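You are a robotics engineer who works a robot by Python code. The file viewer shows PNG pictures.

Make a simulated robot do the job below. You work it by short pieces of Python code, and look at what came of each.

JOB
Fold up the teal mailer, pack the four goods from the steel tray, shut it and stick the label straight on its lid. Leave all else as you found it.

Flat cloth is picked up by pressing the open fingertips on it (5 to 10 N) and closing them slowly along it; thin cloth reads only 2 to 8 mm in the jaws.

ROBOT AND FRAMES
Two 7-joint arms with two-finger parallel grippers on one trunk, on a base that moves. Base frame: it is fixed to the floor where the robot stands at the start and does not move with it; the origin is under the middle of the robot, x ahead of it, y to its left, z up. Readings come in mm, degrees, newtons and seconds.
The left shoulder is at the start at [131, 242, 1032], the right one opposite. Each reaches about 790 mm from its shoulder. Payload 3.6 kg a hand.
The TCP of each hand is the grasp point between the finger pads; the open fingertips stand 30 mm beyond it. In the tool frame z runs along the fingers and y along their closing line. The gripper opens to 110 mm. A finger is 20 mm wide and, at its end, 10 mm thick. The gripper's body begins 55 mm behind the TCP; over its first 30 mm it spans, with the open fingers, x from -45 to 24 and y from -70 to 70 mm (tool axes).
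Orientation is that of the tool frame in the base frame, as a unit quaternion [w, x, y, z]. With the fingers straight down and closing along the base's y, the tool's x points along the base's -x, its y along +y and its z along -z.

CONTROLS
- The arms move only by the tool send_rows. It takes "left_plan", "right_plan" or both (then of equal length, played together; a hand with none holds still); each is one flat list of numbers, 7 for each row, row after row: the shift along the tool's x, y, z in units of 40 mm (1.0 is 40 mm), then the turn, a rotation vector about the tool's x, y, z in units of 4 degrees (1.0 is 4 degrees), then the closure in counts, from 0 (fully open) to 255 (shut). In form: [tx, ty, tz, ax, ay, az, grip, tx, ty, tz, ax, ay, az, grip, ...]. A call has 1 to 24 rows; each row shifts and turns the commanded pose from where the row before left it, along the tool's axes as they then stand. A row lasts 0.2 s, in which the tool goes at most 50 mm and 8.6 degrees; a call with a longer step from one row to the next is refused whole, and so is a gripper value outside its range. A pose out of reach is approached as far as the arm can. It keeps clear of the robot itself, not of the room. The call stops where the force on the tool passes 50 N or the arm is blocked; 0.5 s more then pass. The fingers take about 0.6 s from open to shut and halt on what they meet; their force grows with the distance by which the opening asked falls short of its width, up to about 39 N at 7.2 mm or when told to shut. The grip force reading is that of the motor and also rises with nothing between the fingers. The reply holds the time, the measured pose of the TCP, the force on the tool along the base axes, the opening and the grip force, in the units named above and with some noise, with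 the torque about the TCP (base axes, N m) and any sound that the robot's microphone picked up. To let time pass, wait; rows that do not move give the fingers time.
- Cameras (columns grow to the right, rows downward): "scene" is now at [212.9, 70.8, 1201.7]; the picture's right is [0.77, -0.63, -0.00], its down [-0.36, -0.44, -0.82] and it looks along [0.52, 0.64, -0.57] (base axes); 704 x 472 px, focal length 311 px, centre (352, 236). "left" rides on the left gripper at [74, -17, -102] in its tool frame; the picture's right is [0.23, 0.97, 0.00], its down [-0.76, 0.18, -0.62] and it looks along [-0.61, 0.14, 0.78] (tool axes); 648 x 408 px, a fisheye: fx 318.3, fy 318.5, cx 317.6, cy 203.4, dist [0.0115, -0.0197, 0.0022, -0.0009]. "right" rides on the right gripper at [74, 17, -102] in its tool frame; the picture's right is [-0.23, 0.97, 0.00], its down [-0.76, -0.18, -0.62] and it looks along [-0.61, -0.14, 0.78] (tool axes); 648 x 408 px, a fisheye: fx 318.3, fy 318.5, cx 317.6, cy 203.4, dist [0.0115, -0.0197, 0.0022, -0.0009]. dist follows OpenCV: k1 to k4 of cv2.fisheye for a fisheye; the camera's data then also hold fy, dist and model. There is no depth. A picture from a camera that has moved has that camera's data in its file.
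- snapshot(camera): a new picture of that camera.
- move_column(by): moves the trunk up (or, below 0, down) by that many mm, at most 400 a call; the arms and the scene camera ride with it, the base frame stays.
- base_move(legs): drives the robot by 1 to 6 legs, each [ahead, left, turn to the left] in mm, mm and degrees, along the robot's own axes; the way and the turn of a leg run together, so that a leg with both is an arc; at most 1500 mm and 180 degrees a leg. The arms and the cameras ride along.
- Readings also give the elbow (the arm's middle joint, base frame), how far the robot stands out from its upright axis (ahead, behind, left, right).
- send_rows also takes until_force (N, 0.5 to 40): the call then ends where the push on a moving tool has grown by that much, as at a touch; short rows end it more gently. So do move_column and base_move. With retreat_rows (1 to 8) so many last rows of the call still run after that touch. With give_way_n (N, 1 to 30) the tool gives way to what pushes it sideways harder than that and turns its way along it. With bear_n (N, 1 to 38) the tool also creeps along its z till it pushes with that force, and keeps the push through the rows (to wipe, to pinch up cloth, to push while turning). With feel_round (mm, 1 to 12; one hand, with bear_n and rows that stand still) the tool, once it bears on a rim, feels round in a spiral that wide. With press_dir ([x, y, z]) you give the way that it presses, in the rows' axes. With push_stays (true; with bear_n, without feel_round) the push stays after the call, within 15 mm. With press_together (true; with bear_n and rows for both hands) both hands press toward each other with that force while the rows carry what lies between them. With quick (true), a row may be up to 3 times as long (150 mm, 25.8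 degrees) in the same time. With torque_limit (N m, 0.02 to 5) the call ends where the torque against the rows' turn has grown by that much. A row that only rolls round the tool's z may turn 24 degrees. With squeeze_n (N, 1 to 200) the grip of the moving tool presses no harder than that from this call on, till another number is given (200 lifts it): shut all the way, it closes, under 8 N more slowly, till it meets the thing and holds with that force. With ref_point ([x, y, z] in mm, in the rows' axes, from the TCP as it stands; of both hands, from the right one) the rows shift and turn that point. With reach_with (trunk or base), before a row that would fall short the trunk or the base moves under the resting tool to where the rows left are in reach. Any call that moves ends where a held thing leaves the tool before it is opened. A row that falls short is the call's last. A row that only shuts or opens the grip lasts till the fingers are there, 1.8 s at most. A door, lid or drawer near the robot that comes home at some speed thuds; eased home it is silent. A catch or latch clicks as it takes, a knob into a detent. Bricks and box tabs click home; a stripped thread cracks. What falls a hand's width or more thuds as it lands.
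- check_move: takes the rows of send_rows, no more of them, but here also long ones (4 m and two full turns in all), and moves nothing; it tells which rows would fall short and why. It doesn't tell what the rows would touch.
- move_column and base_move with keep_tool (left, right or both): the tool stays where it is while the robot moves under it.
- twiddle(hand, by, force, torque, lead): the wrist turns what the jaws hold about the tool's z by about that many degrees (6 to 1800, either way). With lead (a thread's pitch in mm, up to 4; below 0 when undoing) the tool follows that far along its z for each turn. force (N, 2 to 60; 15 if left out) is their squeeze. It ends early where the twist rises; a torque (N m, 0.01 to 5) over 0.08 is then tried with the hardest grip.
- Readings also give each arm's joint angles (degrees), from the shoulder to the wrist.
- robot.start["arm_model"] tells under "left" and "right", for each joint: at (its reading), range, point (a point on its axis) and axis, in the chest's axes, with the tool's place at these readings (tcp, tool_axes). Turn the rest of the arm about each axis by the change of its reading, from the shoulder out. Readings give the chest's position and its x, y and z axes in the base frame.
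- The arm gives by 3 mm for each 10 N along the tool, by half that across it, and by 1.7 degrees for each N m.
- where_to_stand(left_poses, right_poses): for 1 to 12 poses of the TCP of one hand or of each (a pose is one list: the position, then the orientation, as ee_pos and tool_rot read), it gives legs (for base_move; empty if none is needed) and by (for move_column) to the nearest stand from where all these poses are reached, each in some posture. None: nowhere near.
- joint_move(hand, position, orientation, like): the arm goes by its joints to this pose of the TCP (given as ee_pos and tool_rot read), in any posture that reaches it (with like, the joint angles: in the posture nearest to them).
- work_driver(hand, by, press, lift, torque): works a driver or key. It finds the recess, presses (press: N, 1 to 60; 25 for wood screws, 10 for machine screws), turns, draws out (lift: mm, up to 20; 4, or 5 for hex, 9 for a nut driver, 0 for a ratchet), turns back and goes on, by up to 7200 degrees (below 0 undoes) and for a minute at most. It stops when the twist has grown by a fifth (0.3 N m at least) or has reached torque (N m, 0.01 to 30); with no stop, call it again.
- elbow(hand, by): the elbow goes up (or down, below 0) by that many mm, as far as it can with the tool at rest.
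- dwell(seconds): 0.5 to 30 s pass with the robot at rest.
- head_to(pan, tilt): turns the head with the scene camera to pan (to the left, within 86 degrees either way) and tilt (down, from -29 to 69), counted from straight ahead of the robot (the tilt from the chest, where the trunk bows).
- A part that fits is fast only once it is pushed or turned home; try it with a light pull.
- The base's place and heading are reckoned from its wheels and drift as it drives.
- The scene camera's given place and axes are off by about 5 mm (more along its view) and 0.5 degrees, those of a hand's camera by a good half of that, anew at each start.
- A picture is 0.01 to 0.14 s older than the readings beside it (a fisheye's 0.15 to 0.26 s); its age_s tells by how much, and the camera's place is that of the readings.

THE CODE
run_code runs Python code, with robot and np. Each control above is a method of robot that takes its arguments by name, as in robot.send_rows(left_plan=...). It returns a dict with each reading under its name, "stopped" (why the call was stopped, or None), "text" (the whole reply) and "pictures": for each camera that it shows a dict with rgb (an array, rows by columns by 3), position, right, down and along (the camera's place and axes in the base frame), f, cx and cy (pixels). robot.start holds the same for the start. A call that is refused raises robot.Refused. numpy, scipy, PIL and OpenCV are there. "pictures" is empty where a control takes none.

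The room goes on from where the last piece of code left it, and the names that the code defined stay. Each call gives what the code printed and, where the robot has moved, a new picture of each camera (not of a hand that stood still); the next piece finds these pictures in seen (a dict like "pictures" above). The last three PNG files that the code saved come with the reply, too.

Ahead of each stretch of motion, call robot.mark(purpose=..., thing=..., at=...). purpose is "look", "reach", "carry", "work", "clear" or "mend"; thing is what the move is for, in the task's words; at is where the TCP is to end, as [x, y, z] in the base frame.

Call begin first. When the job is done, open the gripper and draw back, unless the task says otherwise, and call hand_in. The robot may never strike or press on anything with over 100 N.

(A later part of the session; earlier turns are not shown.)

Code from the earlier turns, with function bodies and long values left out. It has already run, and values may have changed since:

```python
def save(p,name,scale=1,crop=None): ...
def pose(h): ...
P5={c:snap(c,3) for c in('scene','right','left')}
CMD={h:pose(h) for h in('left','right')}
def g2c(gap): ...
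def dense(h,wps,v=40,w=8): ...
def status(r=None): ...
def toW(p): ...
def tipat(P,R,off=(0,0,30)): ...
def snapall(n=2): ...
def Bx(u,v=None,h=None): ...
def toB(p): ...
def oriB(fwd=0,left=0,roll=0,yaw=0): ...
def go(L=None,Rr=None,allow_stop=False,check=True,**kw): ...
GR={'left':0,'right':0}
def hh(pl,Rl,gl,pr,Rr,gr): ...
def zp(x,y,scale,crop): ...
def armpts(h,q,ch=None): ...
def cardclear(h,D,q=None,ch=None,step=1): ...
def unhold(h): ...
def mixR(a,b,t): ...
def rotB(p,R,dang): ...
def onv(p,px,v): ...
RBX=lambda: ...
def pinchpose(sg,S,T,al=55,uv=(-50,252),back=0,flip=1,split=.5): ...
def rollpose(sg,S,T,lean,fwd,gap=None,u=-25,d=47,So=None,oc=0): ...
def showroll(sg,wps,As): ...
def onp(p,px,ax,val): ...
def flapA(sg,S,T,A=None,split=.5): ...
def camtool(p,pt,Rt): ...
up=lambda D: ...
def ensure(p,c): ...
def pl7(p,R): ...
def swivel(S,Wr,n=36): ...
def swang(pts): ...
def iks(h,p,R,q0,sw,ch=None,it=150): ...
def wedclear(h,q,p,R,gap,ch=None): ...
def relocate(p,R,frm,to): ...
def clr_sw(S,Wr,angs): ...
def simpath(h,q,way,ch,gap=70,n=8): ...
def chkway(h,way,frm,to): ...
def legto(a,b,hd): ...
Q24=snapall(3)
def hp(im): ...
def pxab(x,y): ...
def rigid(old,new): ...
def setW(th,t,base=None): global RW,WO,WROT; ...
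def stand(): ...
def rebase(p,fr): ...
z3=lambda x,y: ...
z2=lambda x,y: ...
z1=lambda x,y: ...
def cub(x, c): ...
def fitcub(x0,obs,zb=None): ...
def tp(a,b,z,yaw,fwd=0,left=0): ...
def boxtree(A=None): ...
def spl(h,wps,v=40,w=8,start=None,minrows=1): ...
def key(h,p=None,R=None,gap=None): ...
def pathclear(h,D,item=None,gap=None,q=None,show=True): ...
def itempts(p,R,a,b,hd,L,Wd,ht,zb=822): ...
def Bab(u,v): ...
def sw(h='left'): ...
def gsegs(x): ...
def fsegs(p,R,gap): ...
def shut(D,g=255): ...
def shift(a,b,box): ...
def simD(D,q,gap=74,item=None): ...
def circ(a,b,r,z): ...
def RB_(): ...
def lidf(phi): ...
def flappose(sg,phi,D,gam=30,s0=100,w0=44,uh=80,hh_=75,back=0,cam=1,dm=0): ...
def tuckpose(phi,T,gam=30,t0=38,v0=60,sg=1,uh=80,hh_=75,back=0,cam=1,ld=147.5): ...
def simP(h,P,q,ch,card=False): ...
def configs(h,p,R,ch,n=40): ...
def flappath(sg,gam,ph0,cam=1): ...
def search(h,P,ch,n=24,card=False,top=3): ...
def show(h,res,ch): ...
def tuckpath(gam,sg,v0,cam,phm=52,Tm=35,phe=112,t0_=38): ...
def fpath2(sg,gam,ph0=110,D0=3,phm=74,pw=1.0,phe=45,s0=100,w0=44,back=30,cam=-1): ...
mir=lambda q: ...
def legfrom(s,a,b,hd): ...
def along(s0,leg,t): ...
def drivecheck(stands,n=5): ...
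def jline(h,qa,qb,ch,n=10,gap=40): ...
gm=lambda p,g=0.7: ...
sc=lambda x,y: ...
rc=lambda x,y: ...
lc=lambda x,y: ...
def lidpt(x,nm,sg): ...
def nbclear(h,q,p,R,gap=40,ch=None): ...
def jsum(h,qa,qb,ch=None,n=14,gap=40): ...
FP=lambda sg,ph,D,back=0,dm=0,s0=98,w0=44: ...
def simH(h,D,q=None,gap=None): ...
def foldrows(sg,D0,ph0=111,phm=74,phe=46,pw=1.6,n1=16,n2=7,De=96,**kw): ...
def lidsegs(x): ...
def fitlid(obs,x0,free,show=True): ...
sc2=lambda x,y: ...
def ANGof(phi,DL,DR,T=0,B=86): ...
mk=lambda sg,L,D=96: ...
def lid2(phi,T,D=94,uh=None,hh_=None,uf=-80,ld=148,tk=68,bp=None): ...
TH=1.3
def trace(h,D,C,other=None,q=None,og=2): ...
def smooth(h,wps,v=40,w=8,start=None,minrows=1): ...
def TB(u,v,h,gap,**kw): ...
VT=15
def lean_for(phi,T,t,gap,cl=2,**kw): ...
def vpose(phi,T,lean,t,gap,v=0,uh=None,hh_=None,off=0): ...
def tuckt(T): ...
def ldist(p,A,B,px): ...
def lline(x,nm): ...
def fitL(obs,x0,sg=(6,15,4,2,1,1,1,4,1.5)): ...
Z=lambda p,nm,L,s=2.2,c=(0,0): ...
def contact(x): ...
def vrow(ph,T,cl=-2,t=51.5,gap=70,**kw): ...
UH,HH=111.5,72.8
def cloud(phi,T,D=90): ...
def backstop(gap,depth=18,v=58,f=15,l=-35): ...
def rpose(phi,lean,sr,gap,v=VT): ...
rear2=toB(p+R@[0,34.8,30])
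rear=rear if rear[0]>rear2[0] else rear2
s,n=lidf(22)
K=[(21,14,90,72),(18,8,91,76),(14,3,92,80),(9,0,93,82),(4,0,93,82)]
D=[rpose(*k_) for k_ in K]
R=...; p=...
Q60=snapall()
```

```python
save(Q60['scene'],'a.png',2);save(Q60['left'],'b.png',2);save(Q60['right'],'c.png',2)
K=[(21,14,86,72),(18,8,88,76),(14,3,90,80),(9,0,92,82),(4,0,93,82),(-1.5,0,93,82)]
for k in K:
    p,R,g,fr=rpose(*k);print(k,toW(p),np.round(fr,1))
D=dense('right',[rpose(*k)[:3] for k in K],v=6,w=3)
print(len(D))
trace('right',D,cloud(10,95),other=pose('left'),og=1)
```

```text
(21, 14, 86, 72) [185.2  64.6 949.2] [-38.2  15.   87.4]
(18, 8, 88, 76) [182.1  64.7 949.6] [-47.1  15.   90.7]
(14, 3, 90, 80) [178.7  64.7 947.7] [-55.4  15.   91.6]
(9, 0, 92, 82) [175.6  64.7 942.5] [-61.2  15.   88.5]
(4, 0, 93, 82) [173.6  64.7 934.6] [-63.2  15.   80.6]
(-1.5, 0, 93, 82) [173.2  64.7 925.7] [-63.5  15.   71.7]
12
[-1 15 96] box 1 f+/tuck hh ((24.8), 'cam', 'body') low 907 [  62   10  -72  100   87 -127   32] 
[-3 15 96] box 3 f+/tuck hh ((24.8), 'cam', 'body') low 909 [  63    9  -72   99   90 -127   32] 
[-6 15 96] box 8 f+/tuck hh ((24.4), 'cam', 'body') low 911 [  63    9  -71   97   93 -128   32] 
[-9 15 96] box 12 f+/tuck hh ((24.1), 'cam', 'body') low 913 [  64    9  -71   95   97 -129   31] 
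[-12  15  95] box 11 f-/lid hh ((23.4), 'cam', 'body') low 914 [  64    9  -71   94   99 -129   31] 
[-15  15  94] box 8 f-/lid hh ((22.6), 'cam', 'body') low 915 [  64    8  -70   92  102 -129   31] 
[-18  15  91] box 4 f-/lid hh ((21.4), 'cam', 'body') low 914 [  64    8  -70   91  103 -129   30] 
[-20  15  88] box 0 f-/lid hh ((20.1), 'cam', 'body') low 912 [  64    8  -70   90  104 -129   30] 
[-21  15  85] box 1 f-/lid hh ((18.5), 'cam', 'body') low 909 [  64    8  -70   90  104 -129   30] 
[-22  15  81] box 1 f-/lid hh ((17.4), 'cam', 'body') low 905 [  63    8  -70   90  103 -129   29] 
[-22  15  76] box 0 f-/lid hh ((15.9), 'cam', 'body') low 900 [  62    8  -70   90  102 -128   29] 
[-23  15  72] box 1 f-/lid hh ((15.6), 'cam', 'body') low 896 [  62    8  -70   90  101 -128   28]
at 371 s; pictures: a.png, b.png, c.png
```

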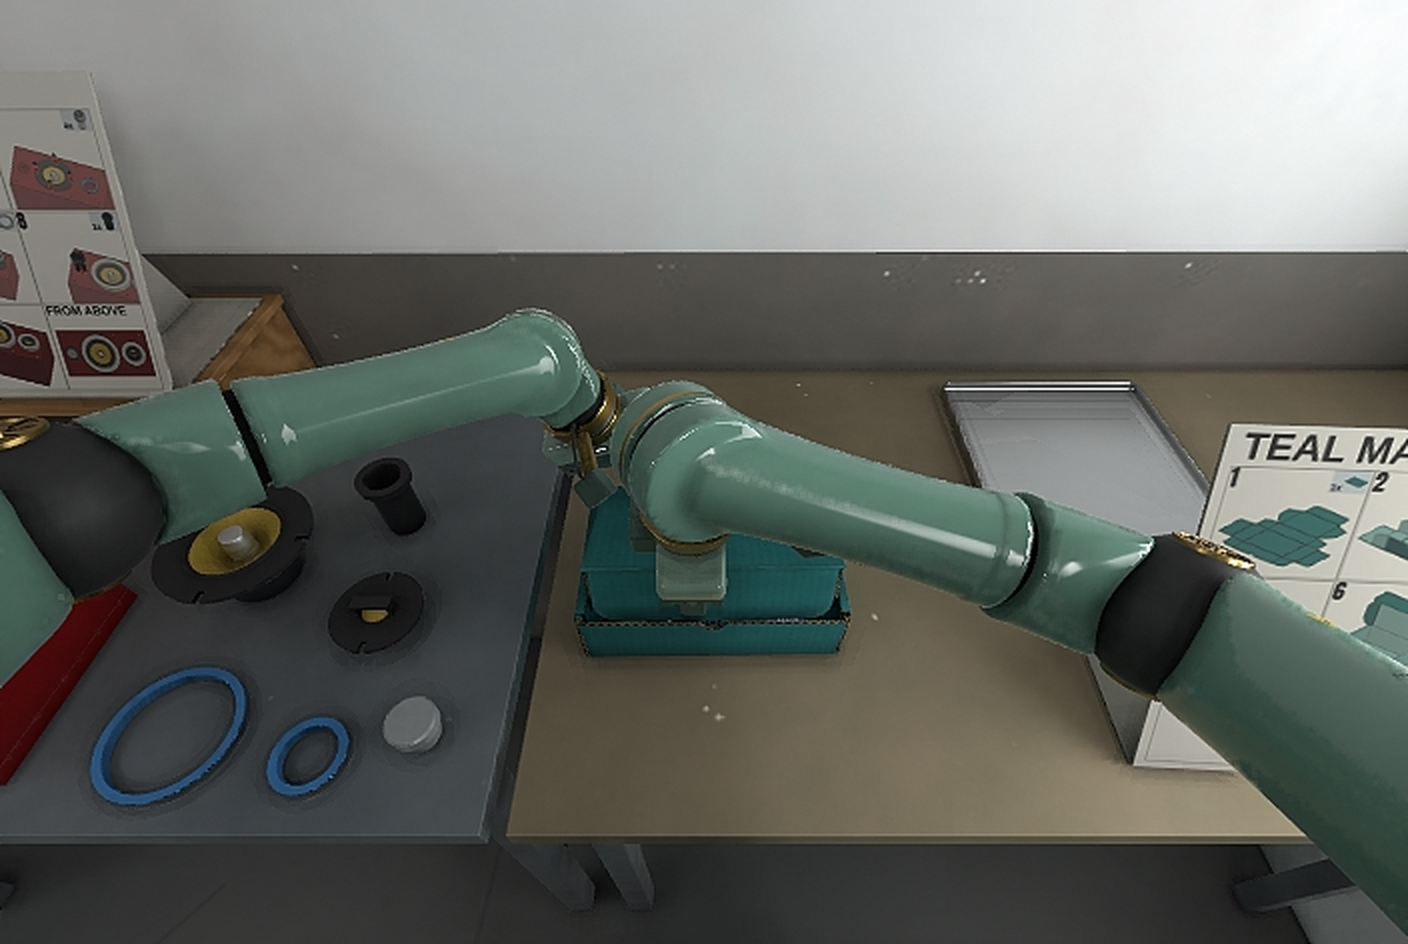

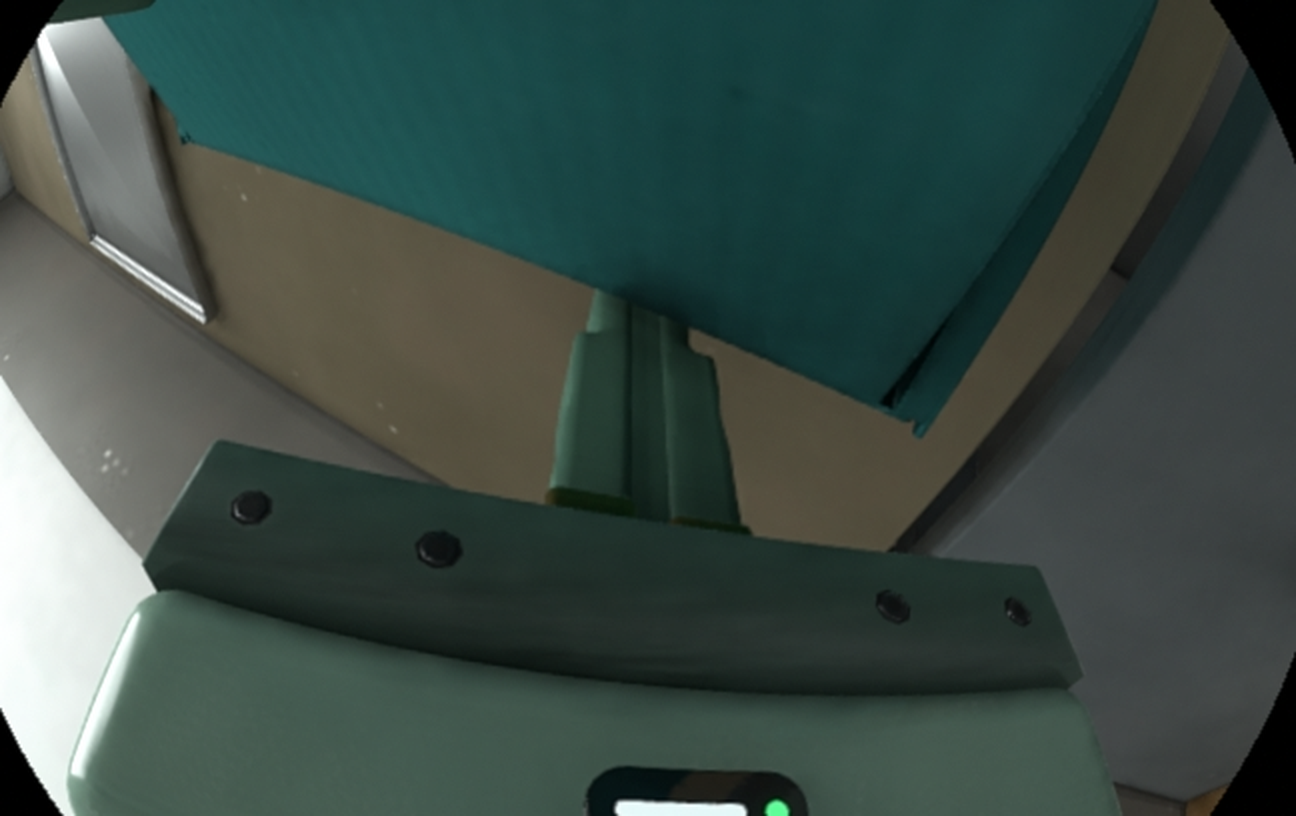

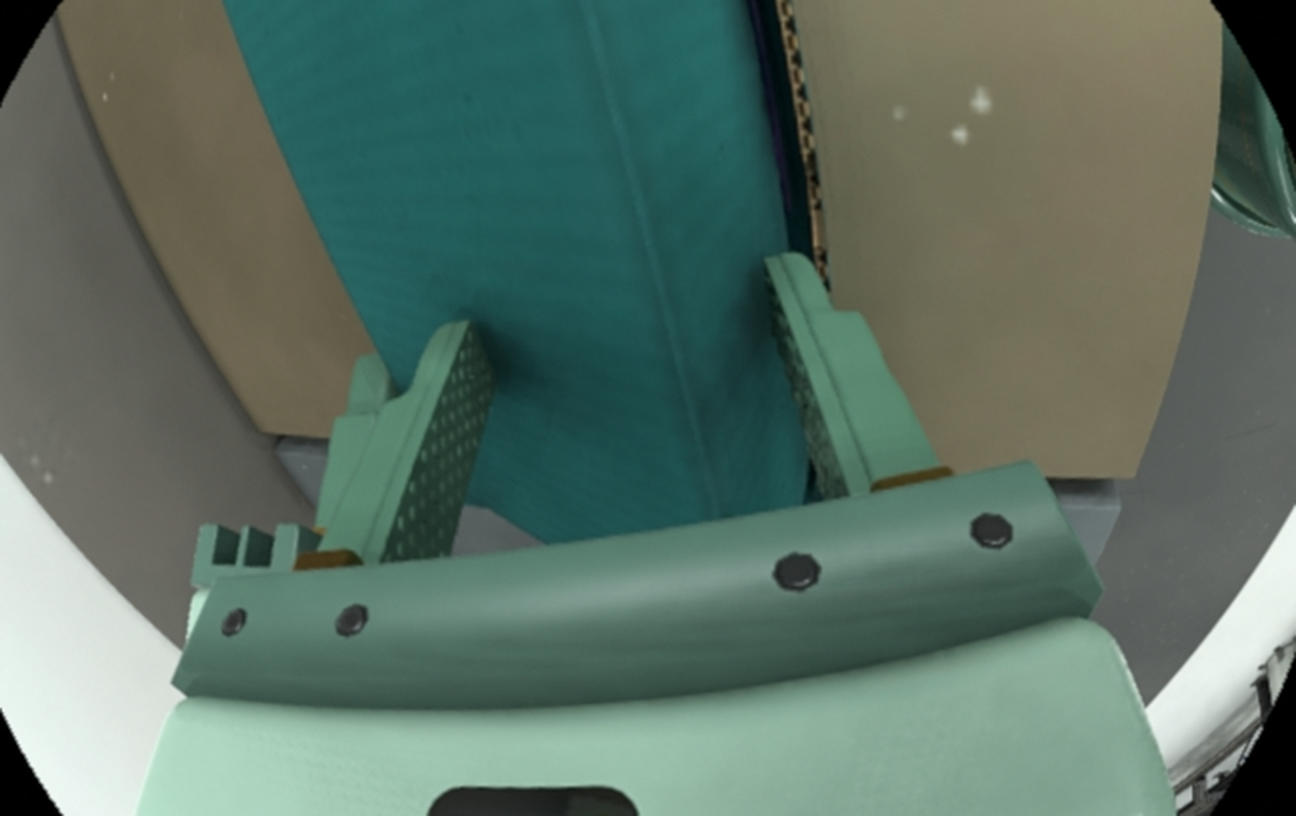

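```python
robot.mark(purpose='work',thing='lid of the teal mailer',at=[float(x) for x in rpose(14,3,90,80)[0]])
D=dense('right',[rpose(*k)[:3] for k in K[:3]],v=5,w=2.5)
r=go(Rr=D+[D[-1]],allow_stop=True,until_force=10)
```

```text
t=372.6 stopped: None | right joints allow a turn about the tool's z of: [150.0, -210.0] ; stops so far: 1
  left W [317.6 114.5 909.8] F [0.1 0.4 0.3] gap 0.3 gf 29.5 err [ 1.  -1.1 -0.4] 0.3 q [ 77  22 -88  72 100 -63  60]
  right W [180.3  66.1 948.2] F [ 1.2 -0.8  3.4] gap 79.7 gf 1.6 err [1.6 1.4 0.5] 0.7 q [  65    8  -71   92  101 -128   30]
at 373 s; pictures: scene, right
```

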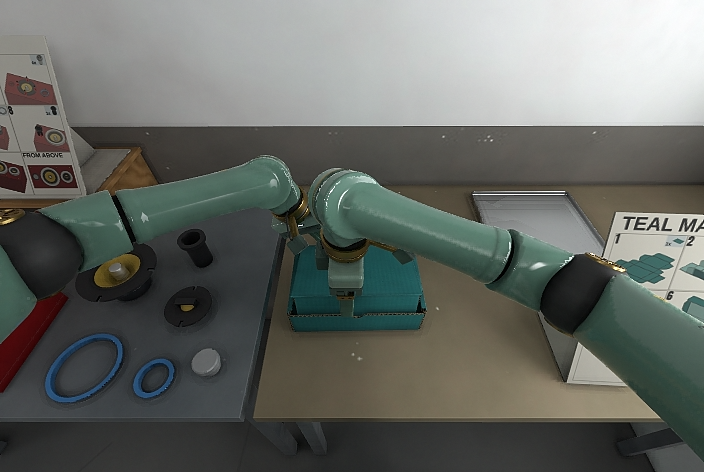

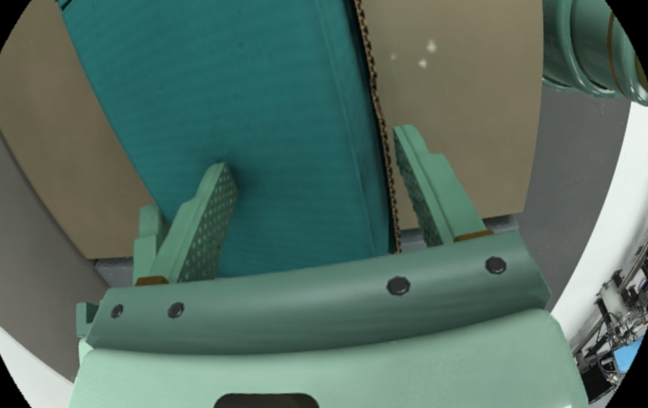

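```python
robot.mark(purpose='work',thing='lid of the teal mailer',at=[float(x) for x in rpose(-1.5,0,93,82)[0]])
D=dense('right',[rpose(*k)[:3] for k in K[3:]],v=4,w=2.5)
r=go(Rr=D+[D[-1]],allow_stop=True,until_force=9)
print(r['text'])
Q61=snapall()
save(Q61['scene'],'a.png',4,crop=(250,200,470,360));save(Q61['left'],'b.png',2);save(Q61['right'],'c.png',2)
```

```text
t=374.5 stopped: None | right joints allow a turn about the tool's z of: [150.0, -200.0] ; stops so far: 1
  left W [317.6 114.4 909.9] F [0.3 0.  0.4] gap 0.3 gf 29.4 err [ 0.9 -1.3 -0.3] 0.3 q [ 77  22 -88  72 100 -63  60]
  right W [172.9  66.9 925.6] F [ 0.9 -0.2  3.5] gap 81.7 gf 1.0 err [-0.3  2.1 -0.1] 0.6 q [  62    8  -71   90  100 -127   28]
clock: 374.5
left_ee_pos: [776.6, 655.4, 909.9]
left_tool_rot: [0.095, 0.056, 0.971, -0.21]
left_force: [0.3, 0.0, 0.4]
left_wrist_torque: [0.0, 0.05, 0.01]
left_finger_gap: 0.3
left_finger_force: 29.4
left_joint angles: [76.8, 22.5, -88.5, 71.7, 100.3, -62.6, 60.4]
left_elbow: [556.2, 946.8, 1140.9]
right_ee_pos: [629.5, 616.3, 925.6]
right_tool_rot: [0.002, -0.686, 0.728, -0.004]
right_force: [0.9, -0.2, 3.5]
right_wrist_torque: [-0.05, -0.22, 0.03]
right_finger_gap: 81.7
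right_finger_force: 1.0
right_joint angles: [62.3, 7.8, -70.9, 89.6, 100.3, -126.6, 27.6]
right_elbow: [504.5, 357.4, 1074.7]
right joints allow a turn about the tool's z of: [150.0, -200.0]
trunk travel left (down, up): [-355.0, 409.0]
robot x, y, heading: [197.6, 632.9, -3.0]
stands out: [611.0, 303.0, 401.0, 321.0]
chest position: [235.1, 629.9, 1240.3]
chest axes: [[0.993, -0.0578, -0.103], [0.0581, 0.9983, 0.0], [0.1028, -0.006, 0.9947]]
head pan, tilt: [0.0, 48.1]
stops so far: 1
at 375 s; pictures: scene, right, a.png, b.png, c.png
```

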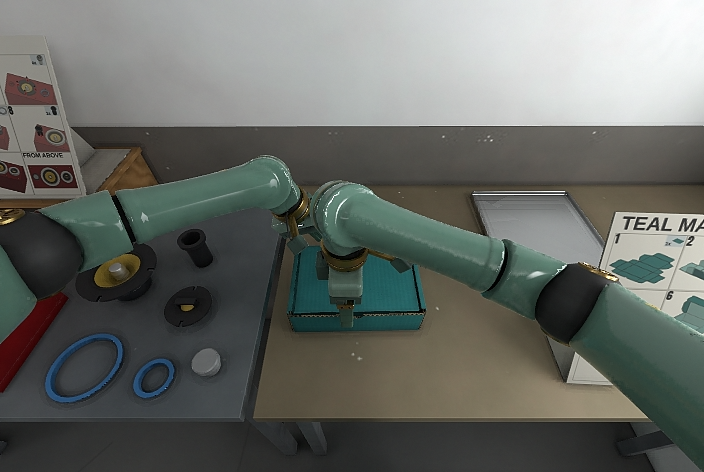

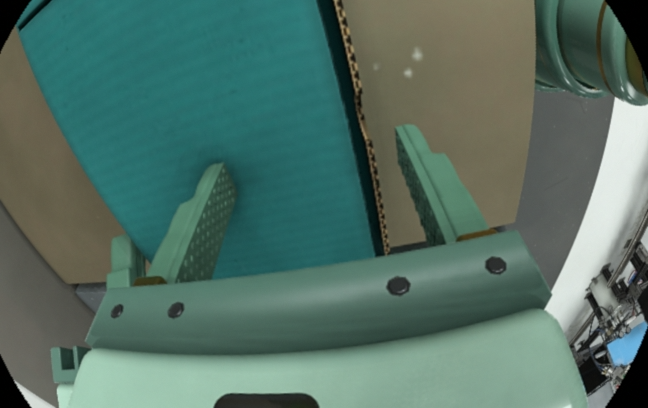

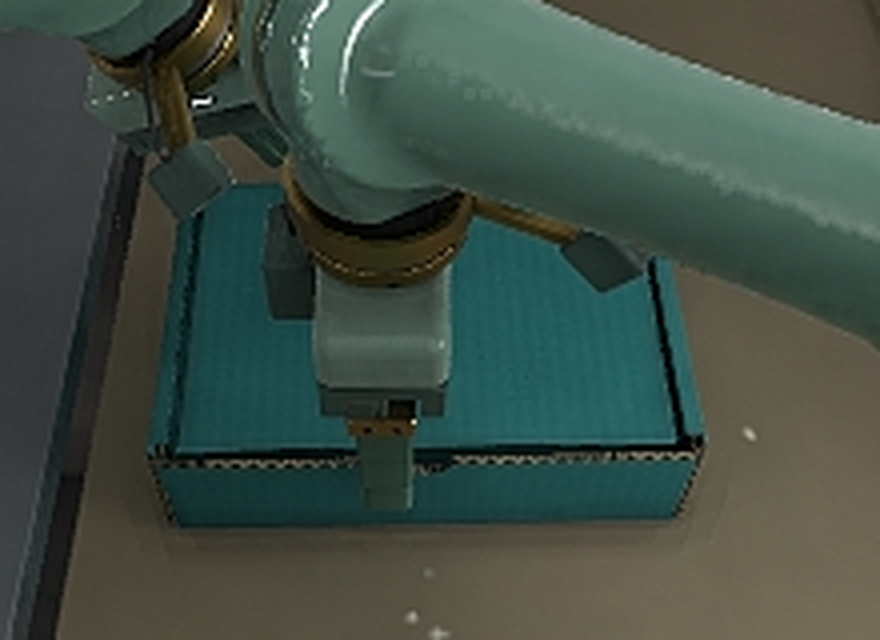

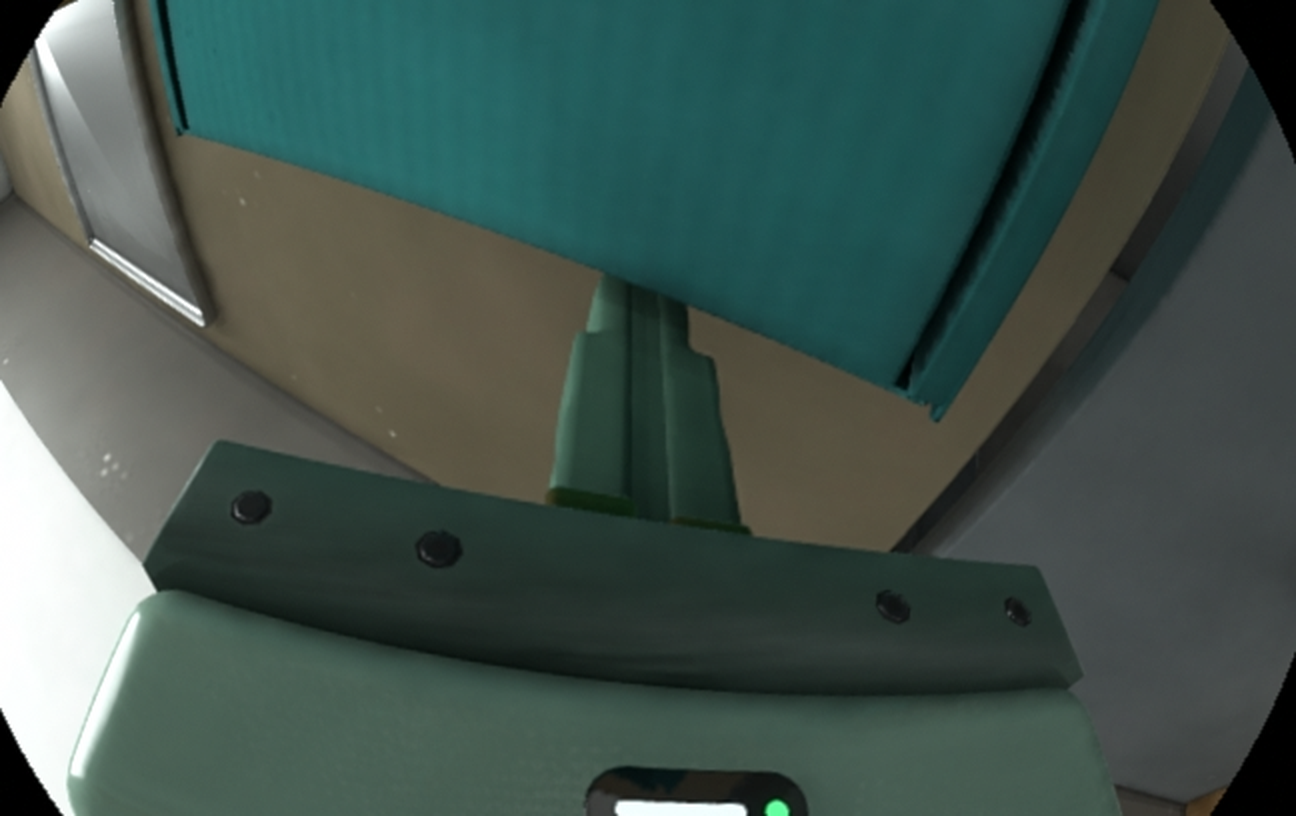

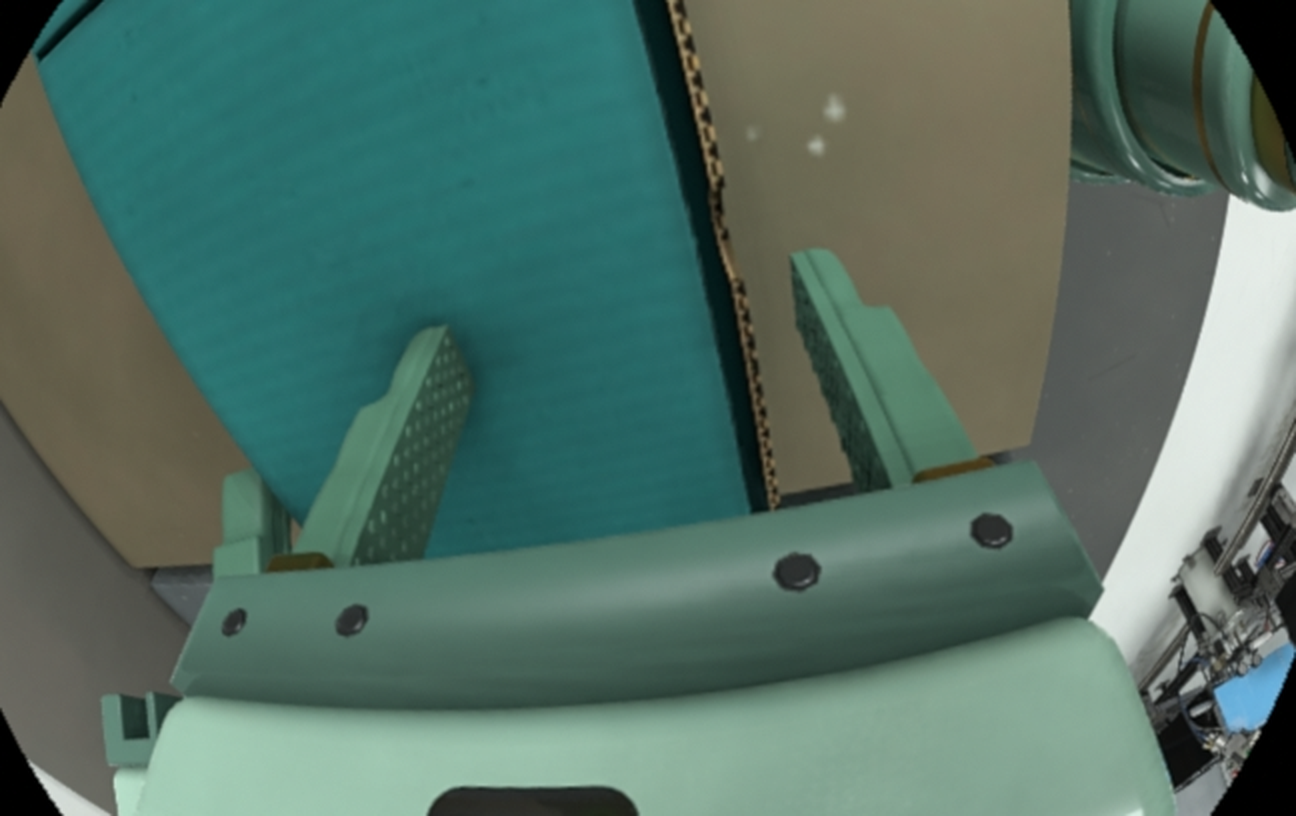

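```python
p0,R0=CMD['right']
robot.mark(purpose='work',thing='lid of the teal mailer',at=[float(x) for x in p0+[0,0,-5]])
D=[(p0+np.array([0,0,-1.0*i]),R0,GR['right']) for i in range(1,7)]
r=go(Rr=D,allow_stop=True,until_force=5)
print(r['text'][-300:])
Q62=snapall()
save(Q62['scene'],'a.png',4,crop=(250,200,470,360));save(Q62['left'],'b.png',2);save(Q62['right'],'c.png',2)
```

```text
t=375.8 stopped: stopped in row 3 (right hand): the force on the tool changed by as much as was asked; the commanded pose now lies on the row's line, as far along as the tool got | right joints allow a turn about the tool's z of: [150.0, -200.0] ; stops so far: 1 ; stopped in row 3 (right hand): the force on the tool changed by as much as was asked; the commanded pose now lies on the row's line, as far along as the tool got
  left W [317.4 114.4 910. ] F [ 0.3 -0.1  0. ] gap 0.3 gf 29.4 err [ 0.7 -1.3 -0.2] 0.3 q [ 77  22 -88  72 100 -63  60]
  right W [173.   67.  925.1] F [-0.2 -0.5  3.8] gap 81.5 gf 0.1 err [0. 0. 0.] 0.6 q [  62    8  -71   90  100 -126   28]
240.3]
chest axes: [[0.993, -0.0577, -0.1028], [0.058, 0.9983, 0.0], [0.1026, -0.006, 0.9947]]
head pan, tilt: [0.0, 48.1]
stops so far: 1
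stopped in row 3 (right hand): the force on the tool changed by as much as was asked; the commanded pose now lies on the row's line, as far along as the tool got
at 376 s; pictures: scene, a.png, b.png, c.png
```

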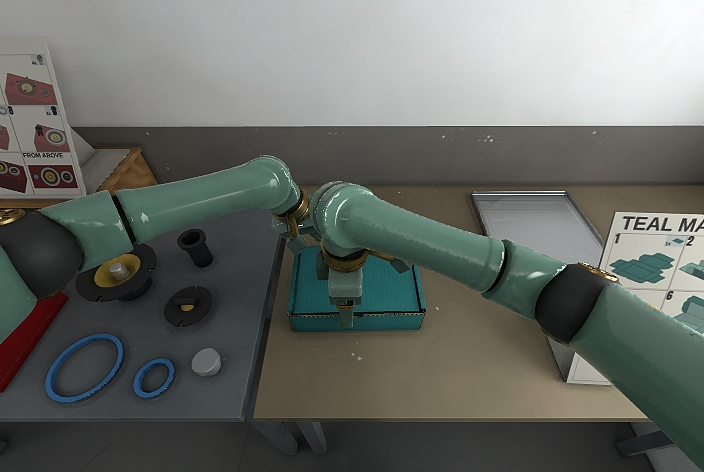

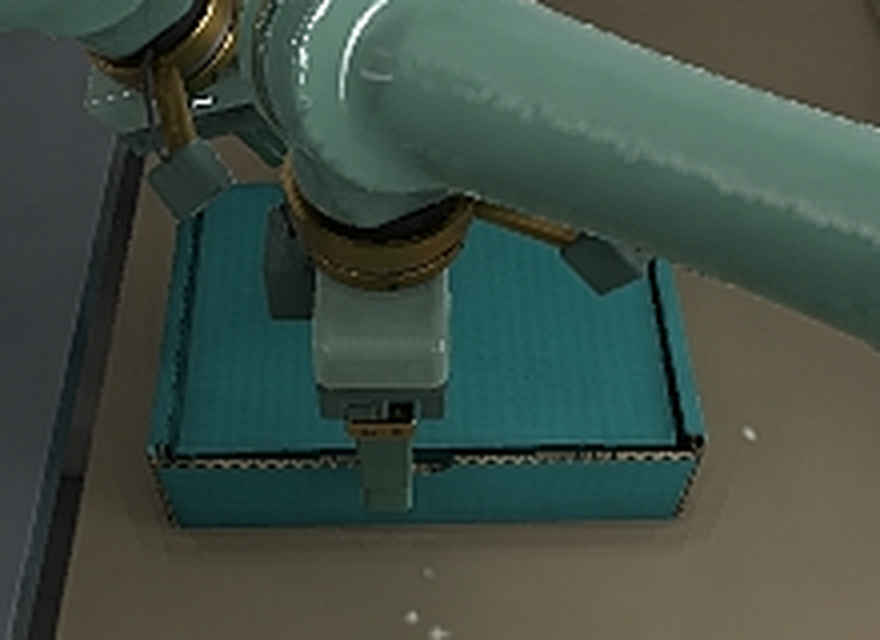

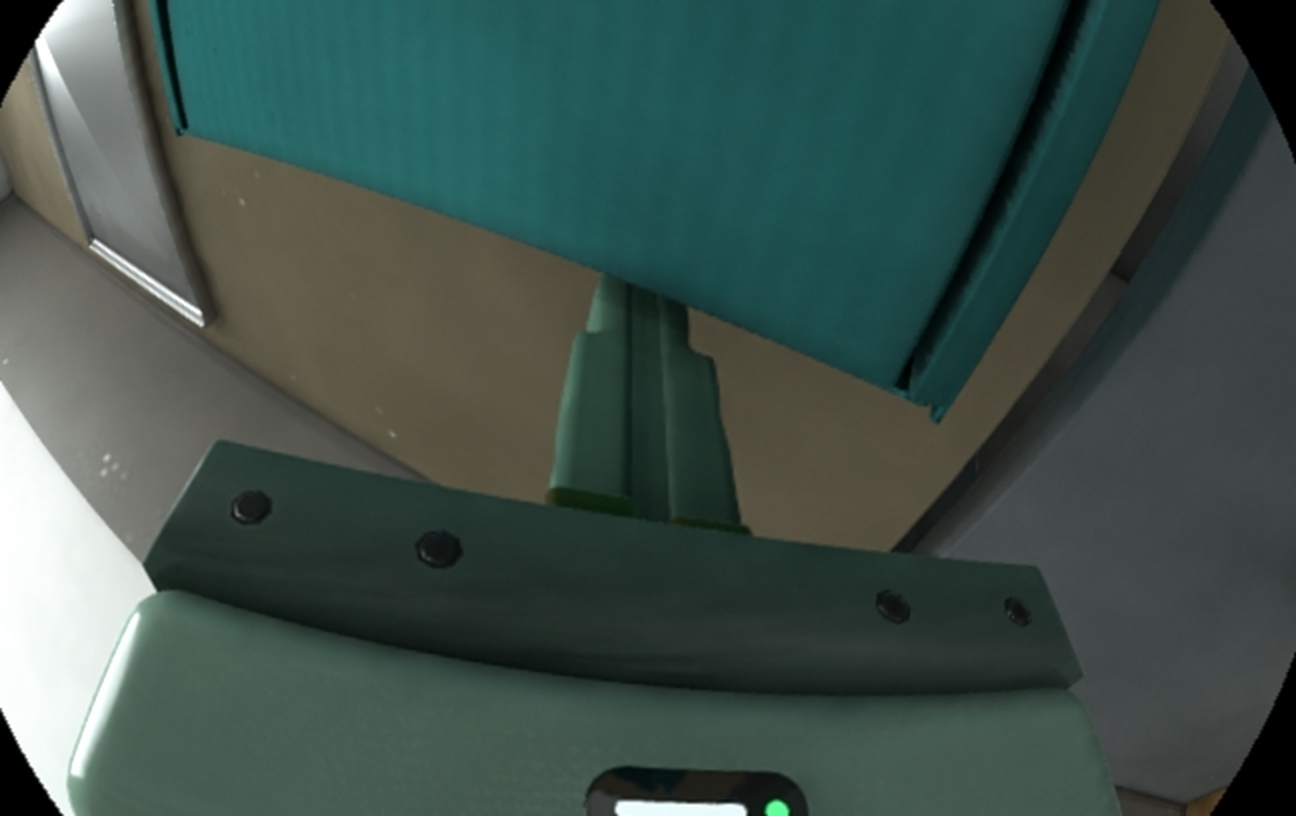

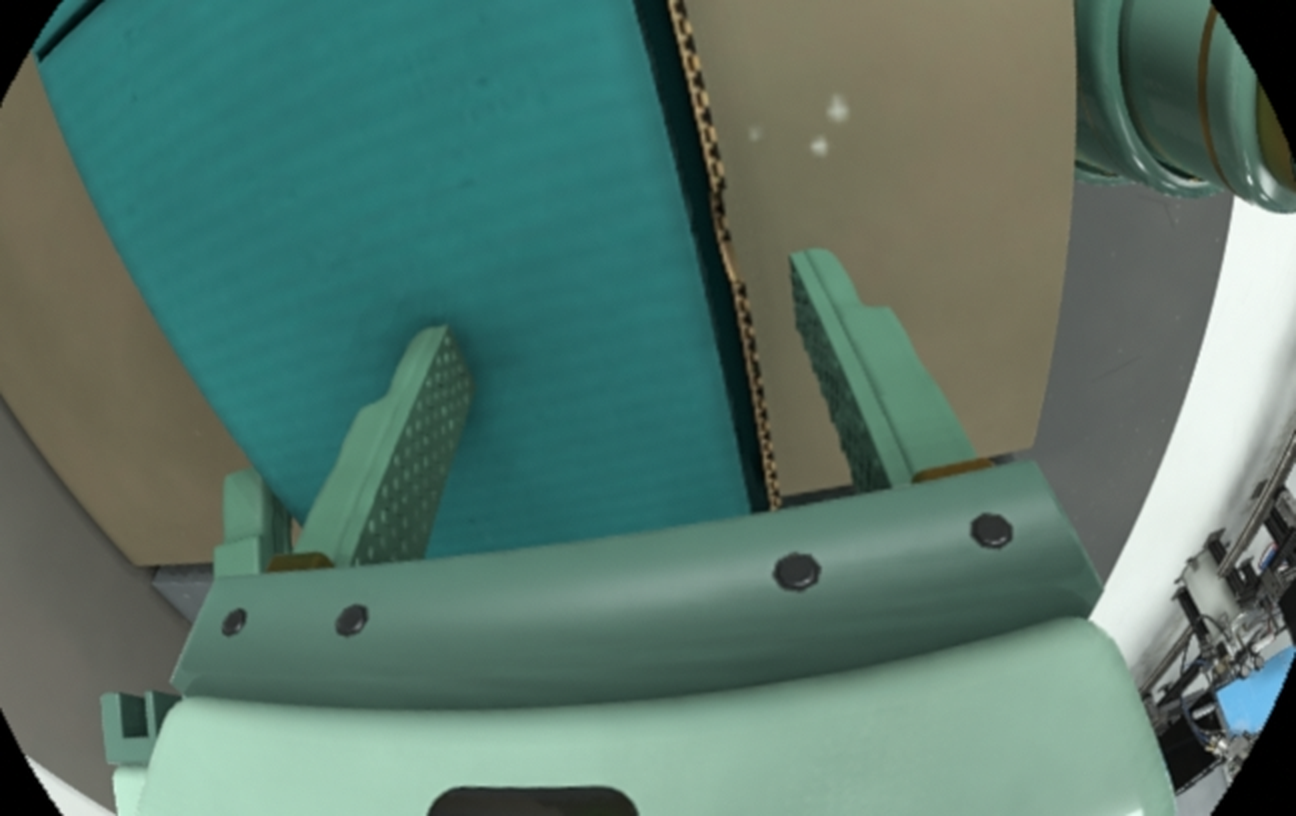

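```python
p0,R0=CMD['right']
robot.mark(purpose='clear',thing='lid of the teal mailer',at=[float(x) for x in p0+[0,0,7]])
D=[(p0+np.array([0,0,z]),R0,GR['right']) for z in (2,4.5,7,7,7)]
r=go(Rr=D,allow_stop=True)
print(r['text'][-300:])
Q63=snapall()
save(Q63['scene'],'a.png',4,crop=(250,200,470,360));save(Q63['left'],'b.png',2);save(Q63['right'],'c.png',2)
```

```text
t=376.8 stopped: None | right joints allow a turn about the tool's z of: [150.0, -210.0] ; stops so far: 1
  left W [317.6 114.5 909.9] F [ 0.4 -0.4 -0.1] gap 0.3 gf 29.8 err [ 1.  -1.1 -0.3] 0.3 q [ 77  23 -88  72 100 -63  60]
  right W [172.6  65.4 932.5] F [ 0.2 -0.2 -0.8] gap 81.5 gf 0.2 err [-0.4 -1.5  0.4] 0.4 q [  63    8  -71   90  102 -127   29]
k travel left (down, up): [-355.0, 408.0]
robot x, y, heading: [197.6, 632.9, -3.0]
stands out: [611.0, 303.0, 401.0, 321.0]
chest position: [235.2, 630.0, 1240.3]
chest axes: [[0.993, -0.0577, -0.1031], [0.0581, 0.9983, -0.0001], [0.103, -0.0059, 0.9947]]
head pan, tilt: [0.0, 48.1]
stops so far: 1
at 377 s; pictures: scene, right, a.png, b.png, c.png
```

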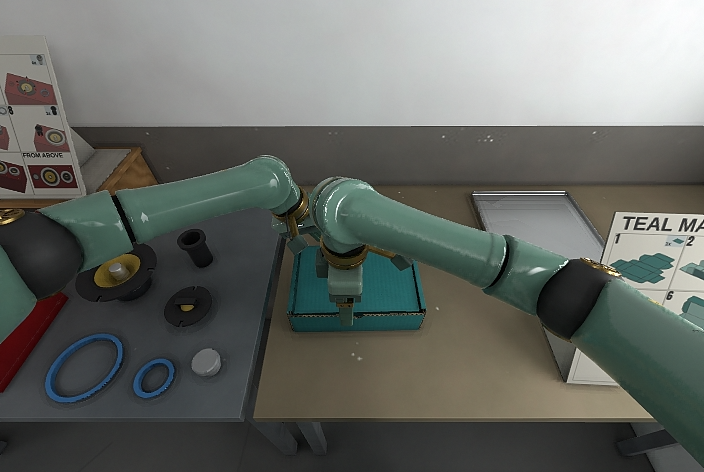

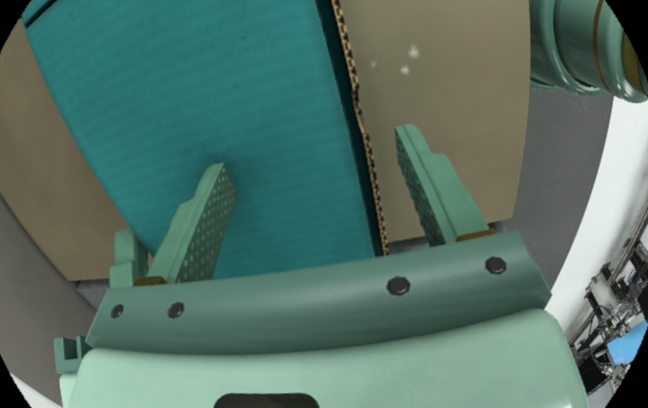

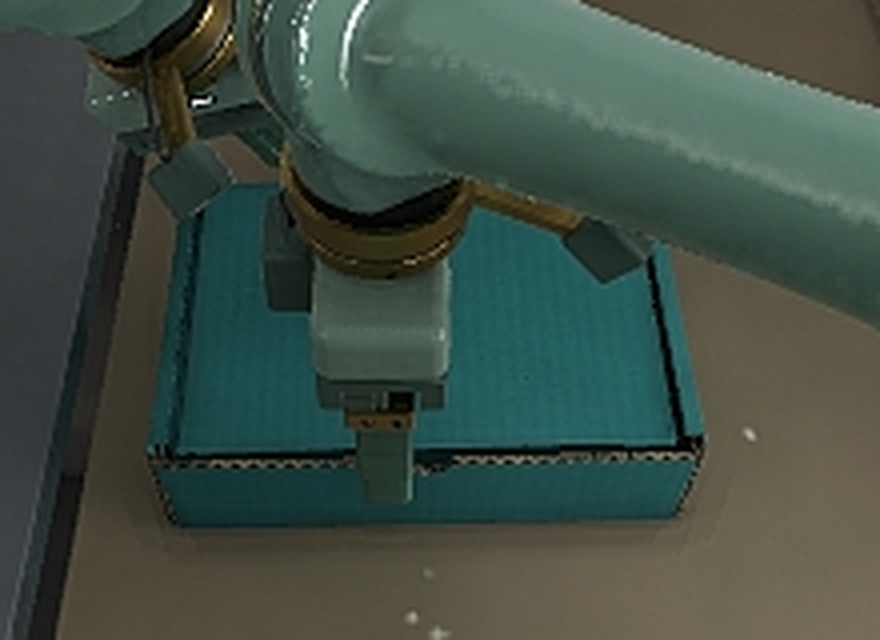

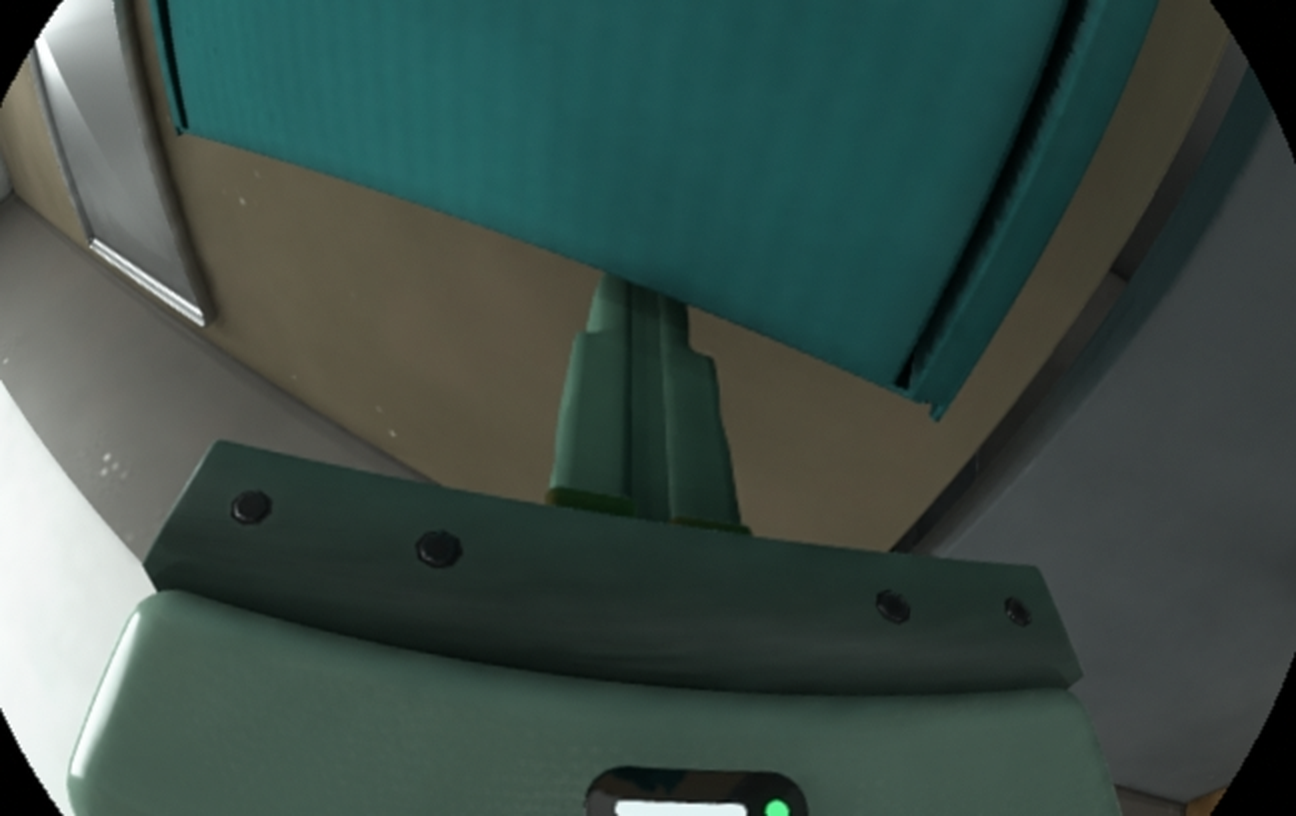

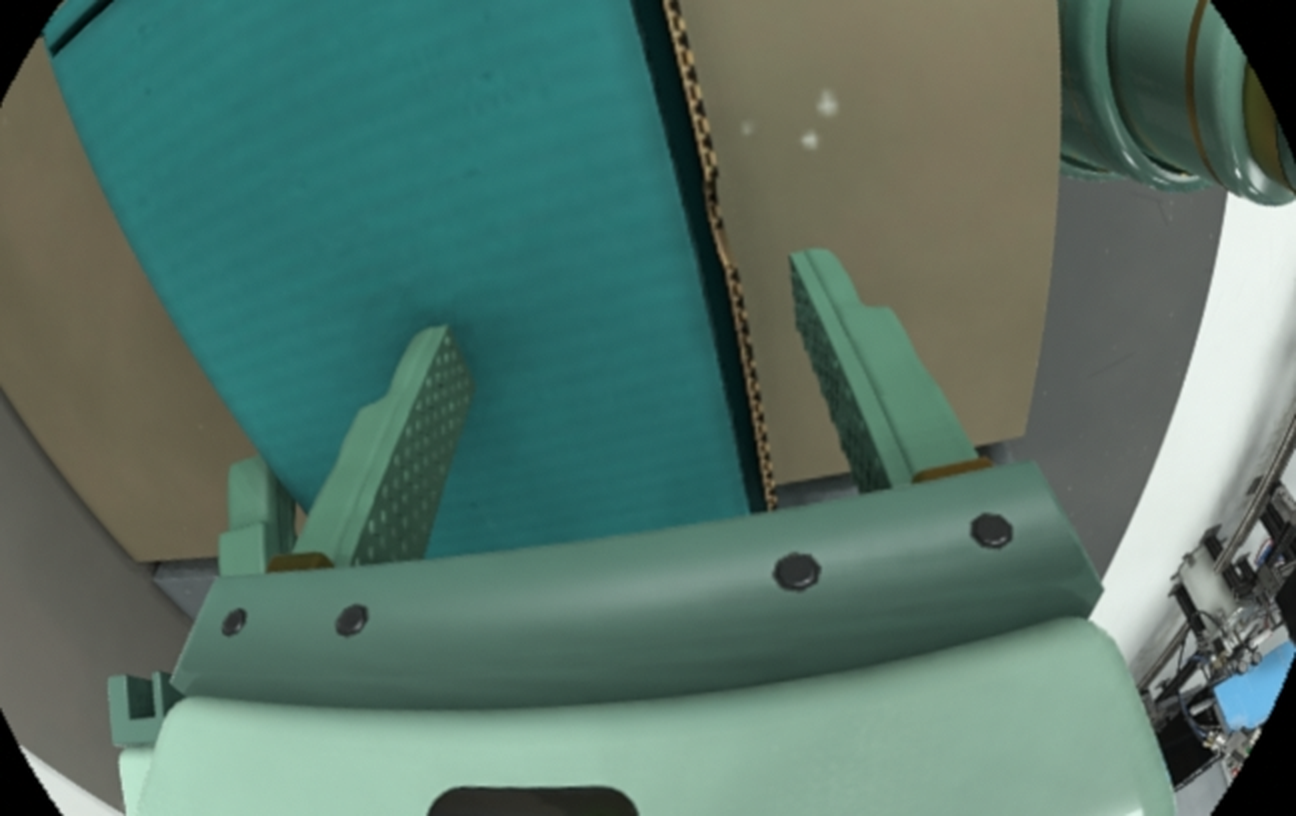

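```python
save(Q24['scene'],'a.png',2);save(Q24['right'],'b.png',2);save(P5['right'],'c.png',2)
```

```text
at 377 s; pictures: a.png, b.png, c.png
```

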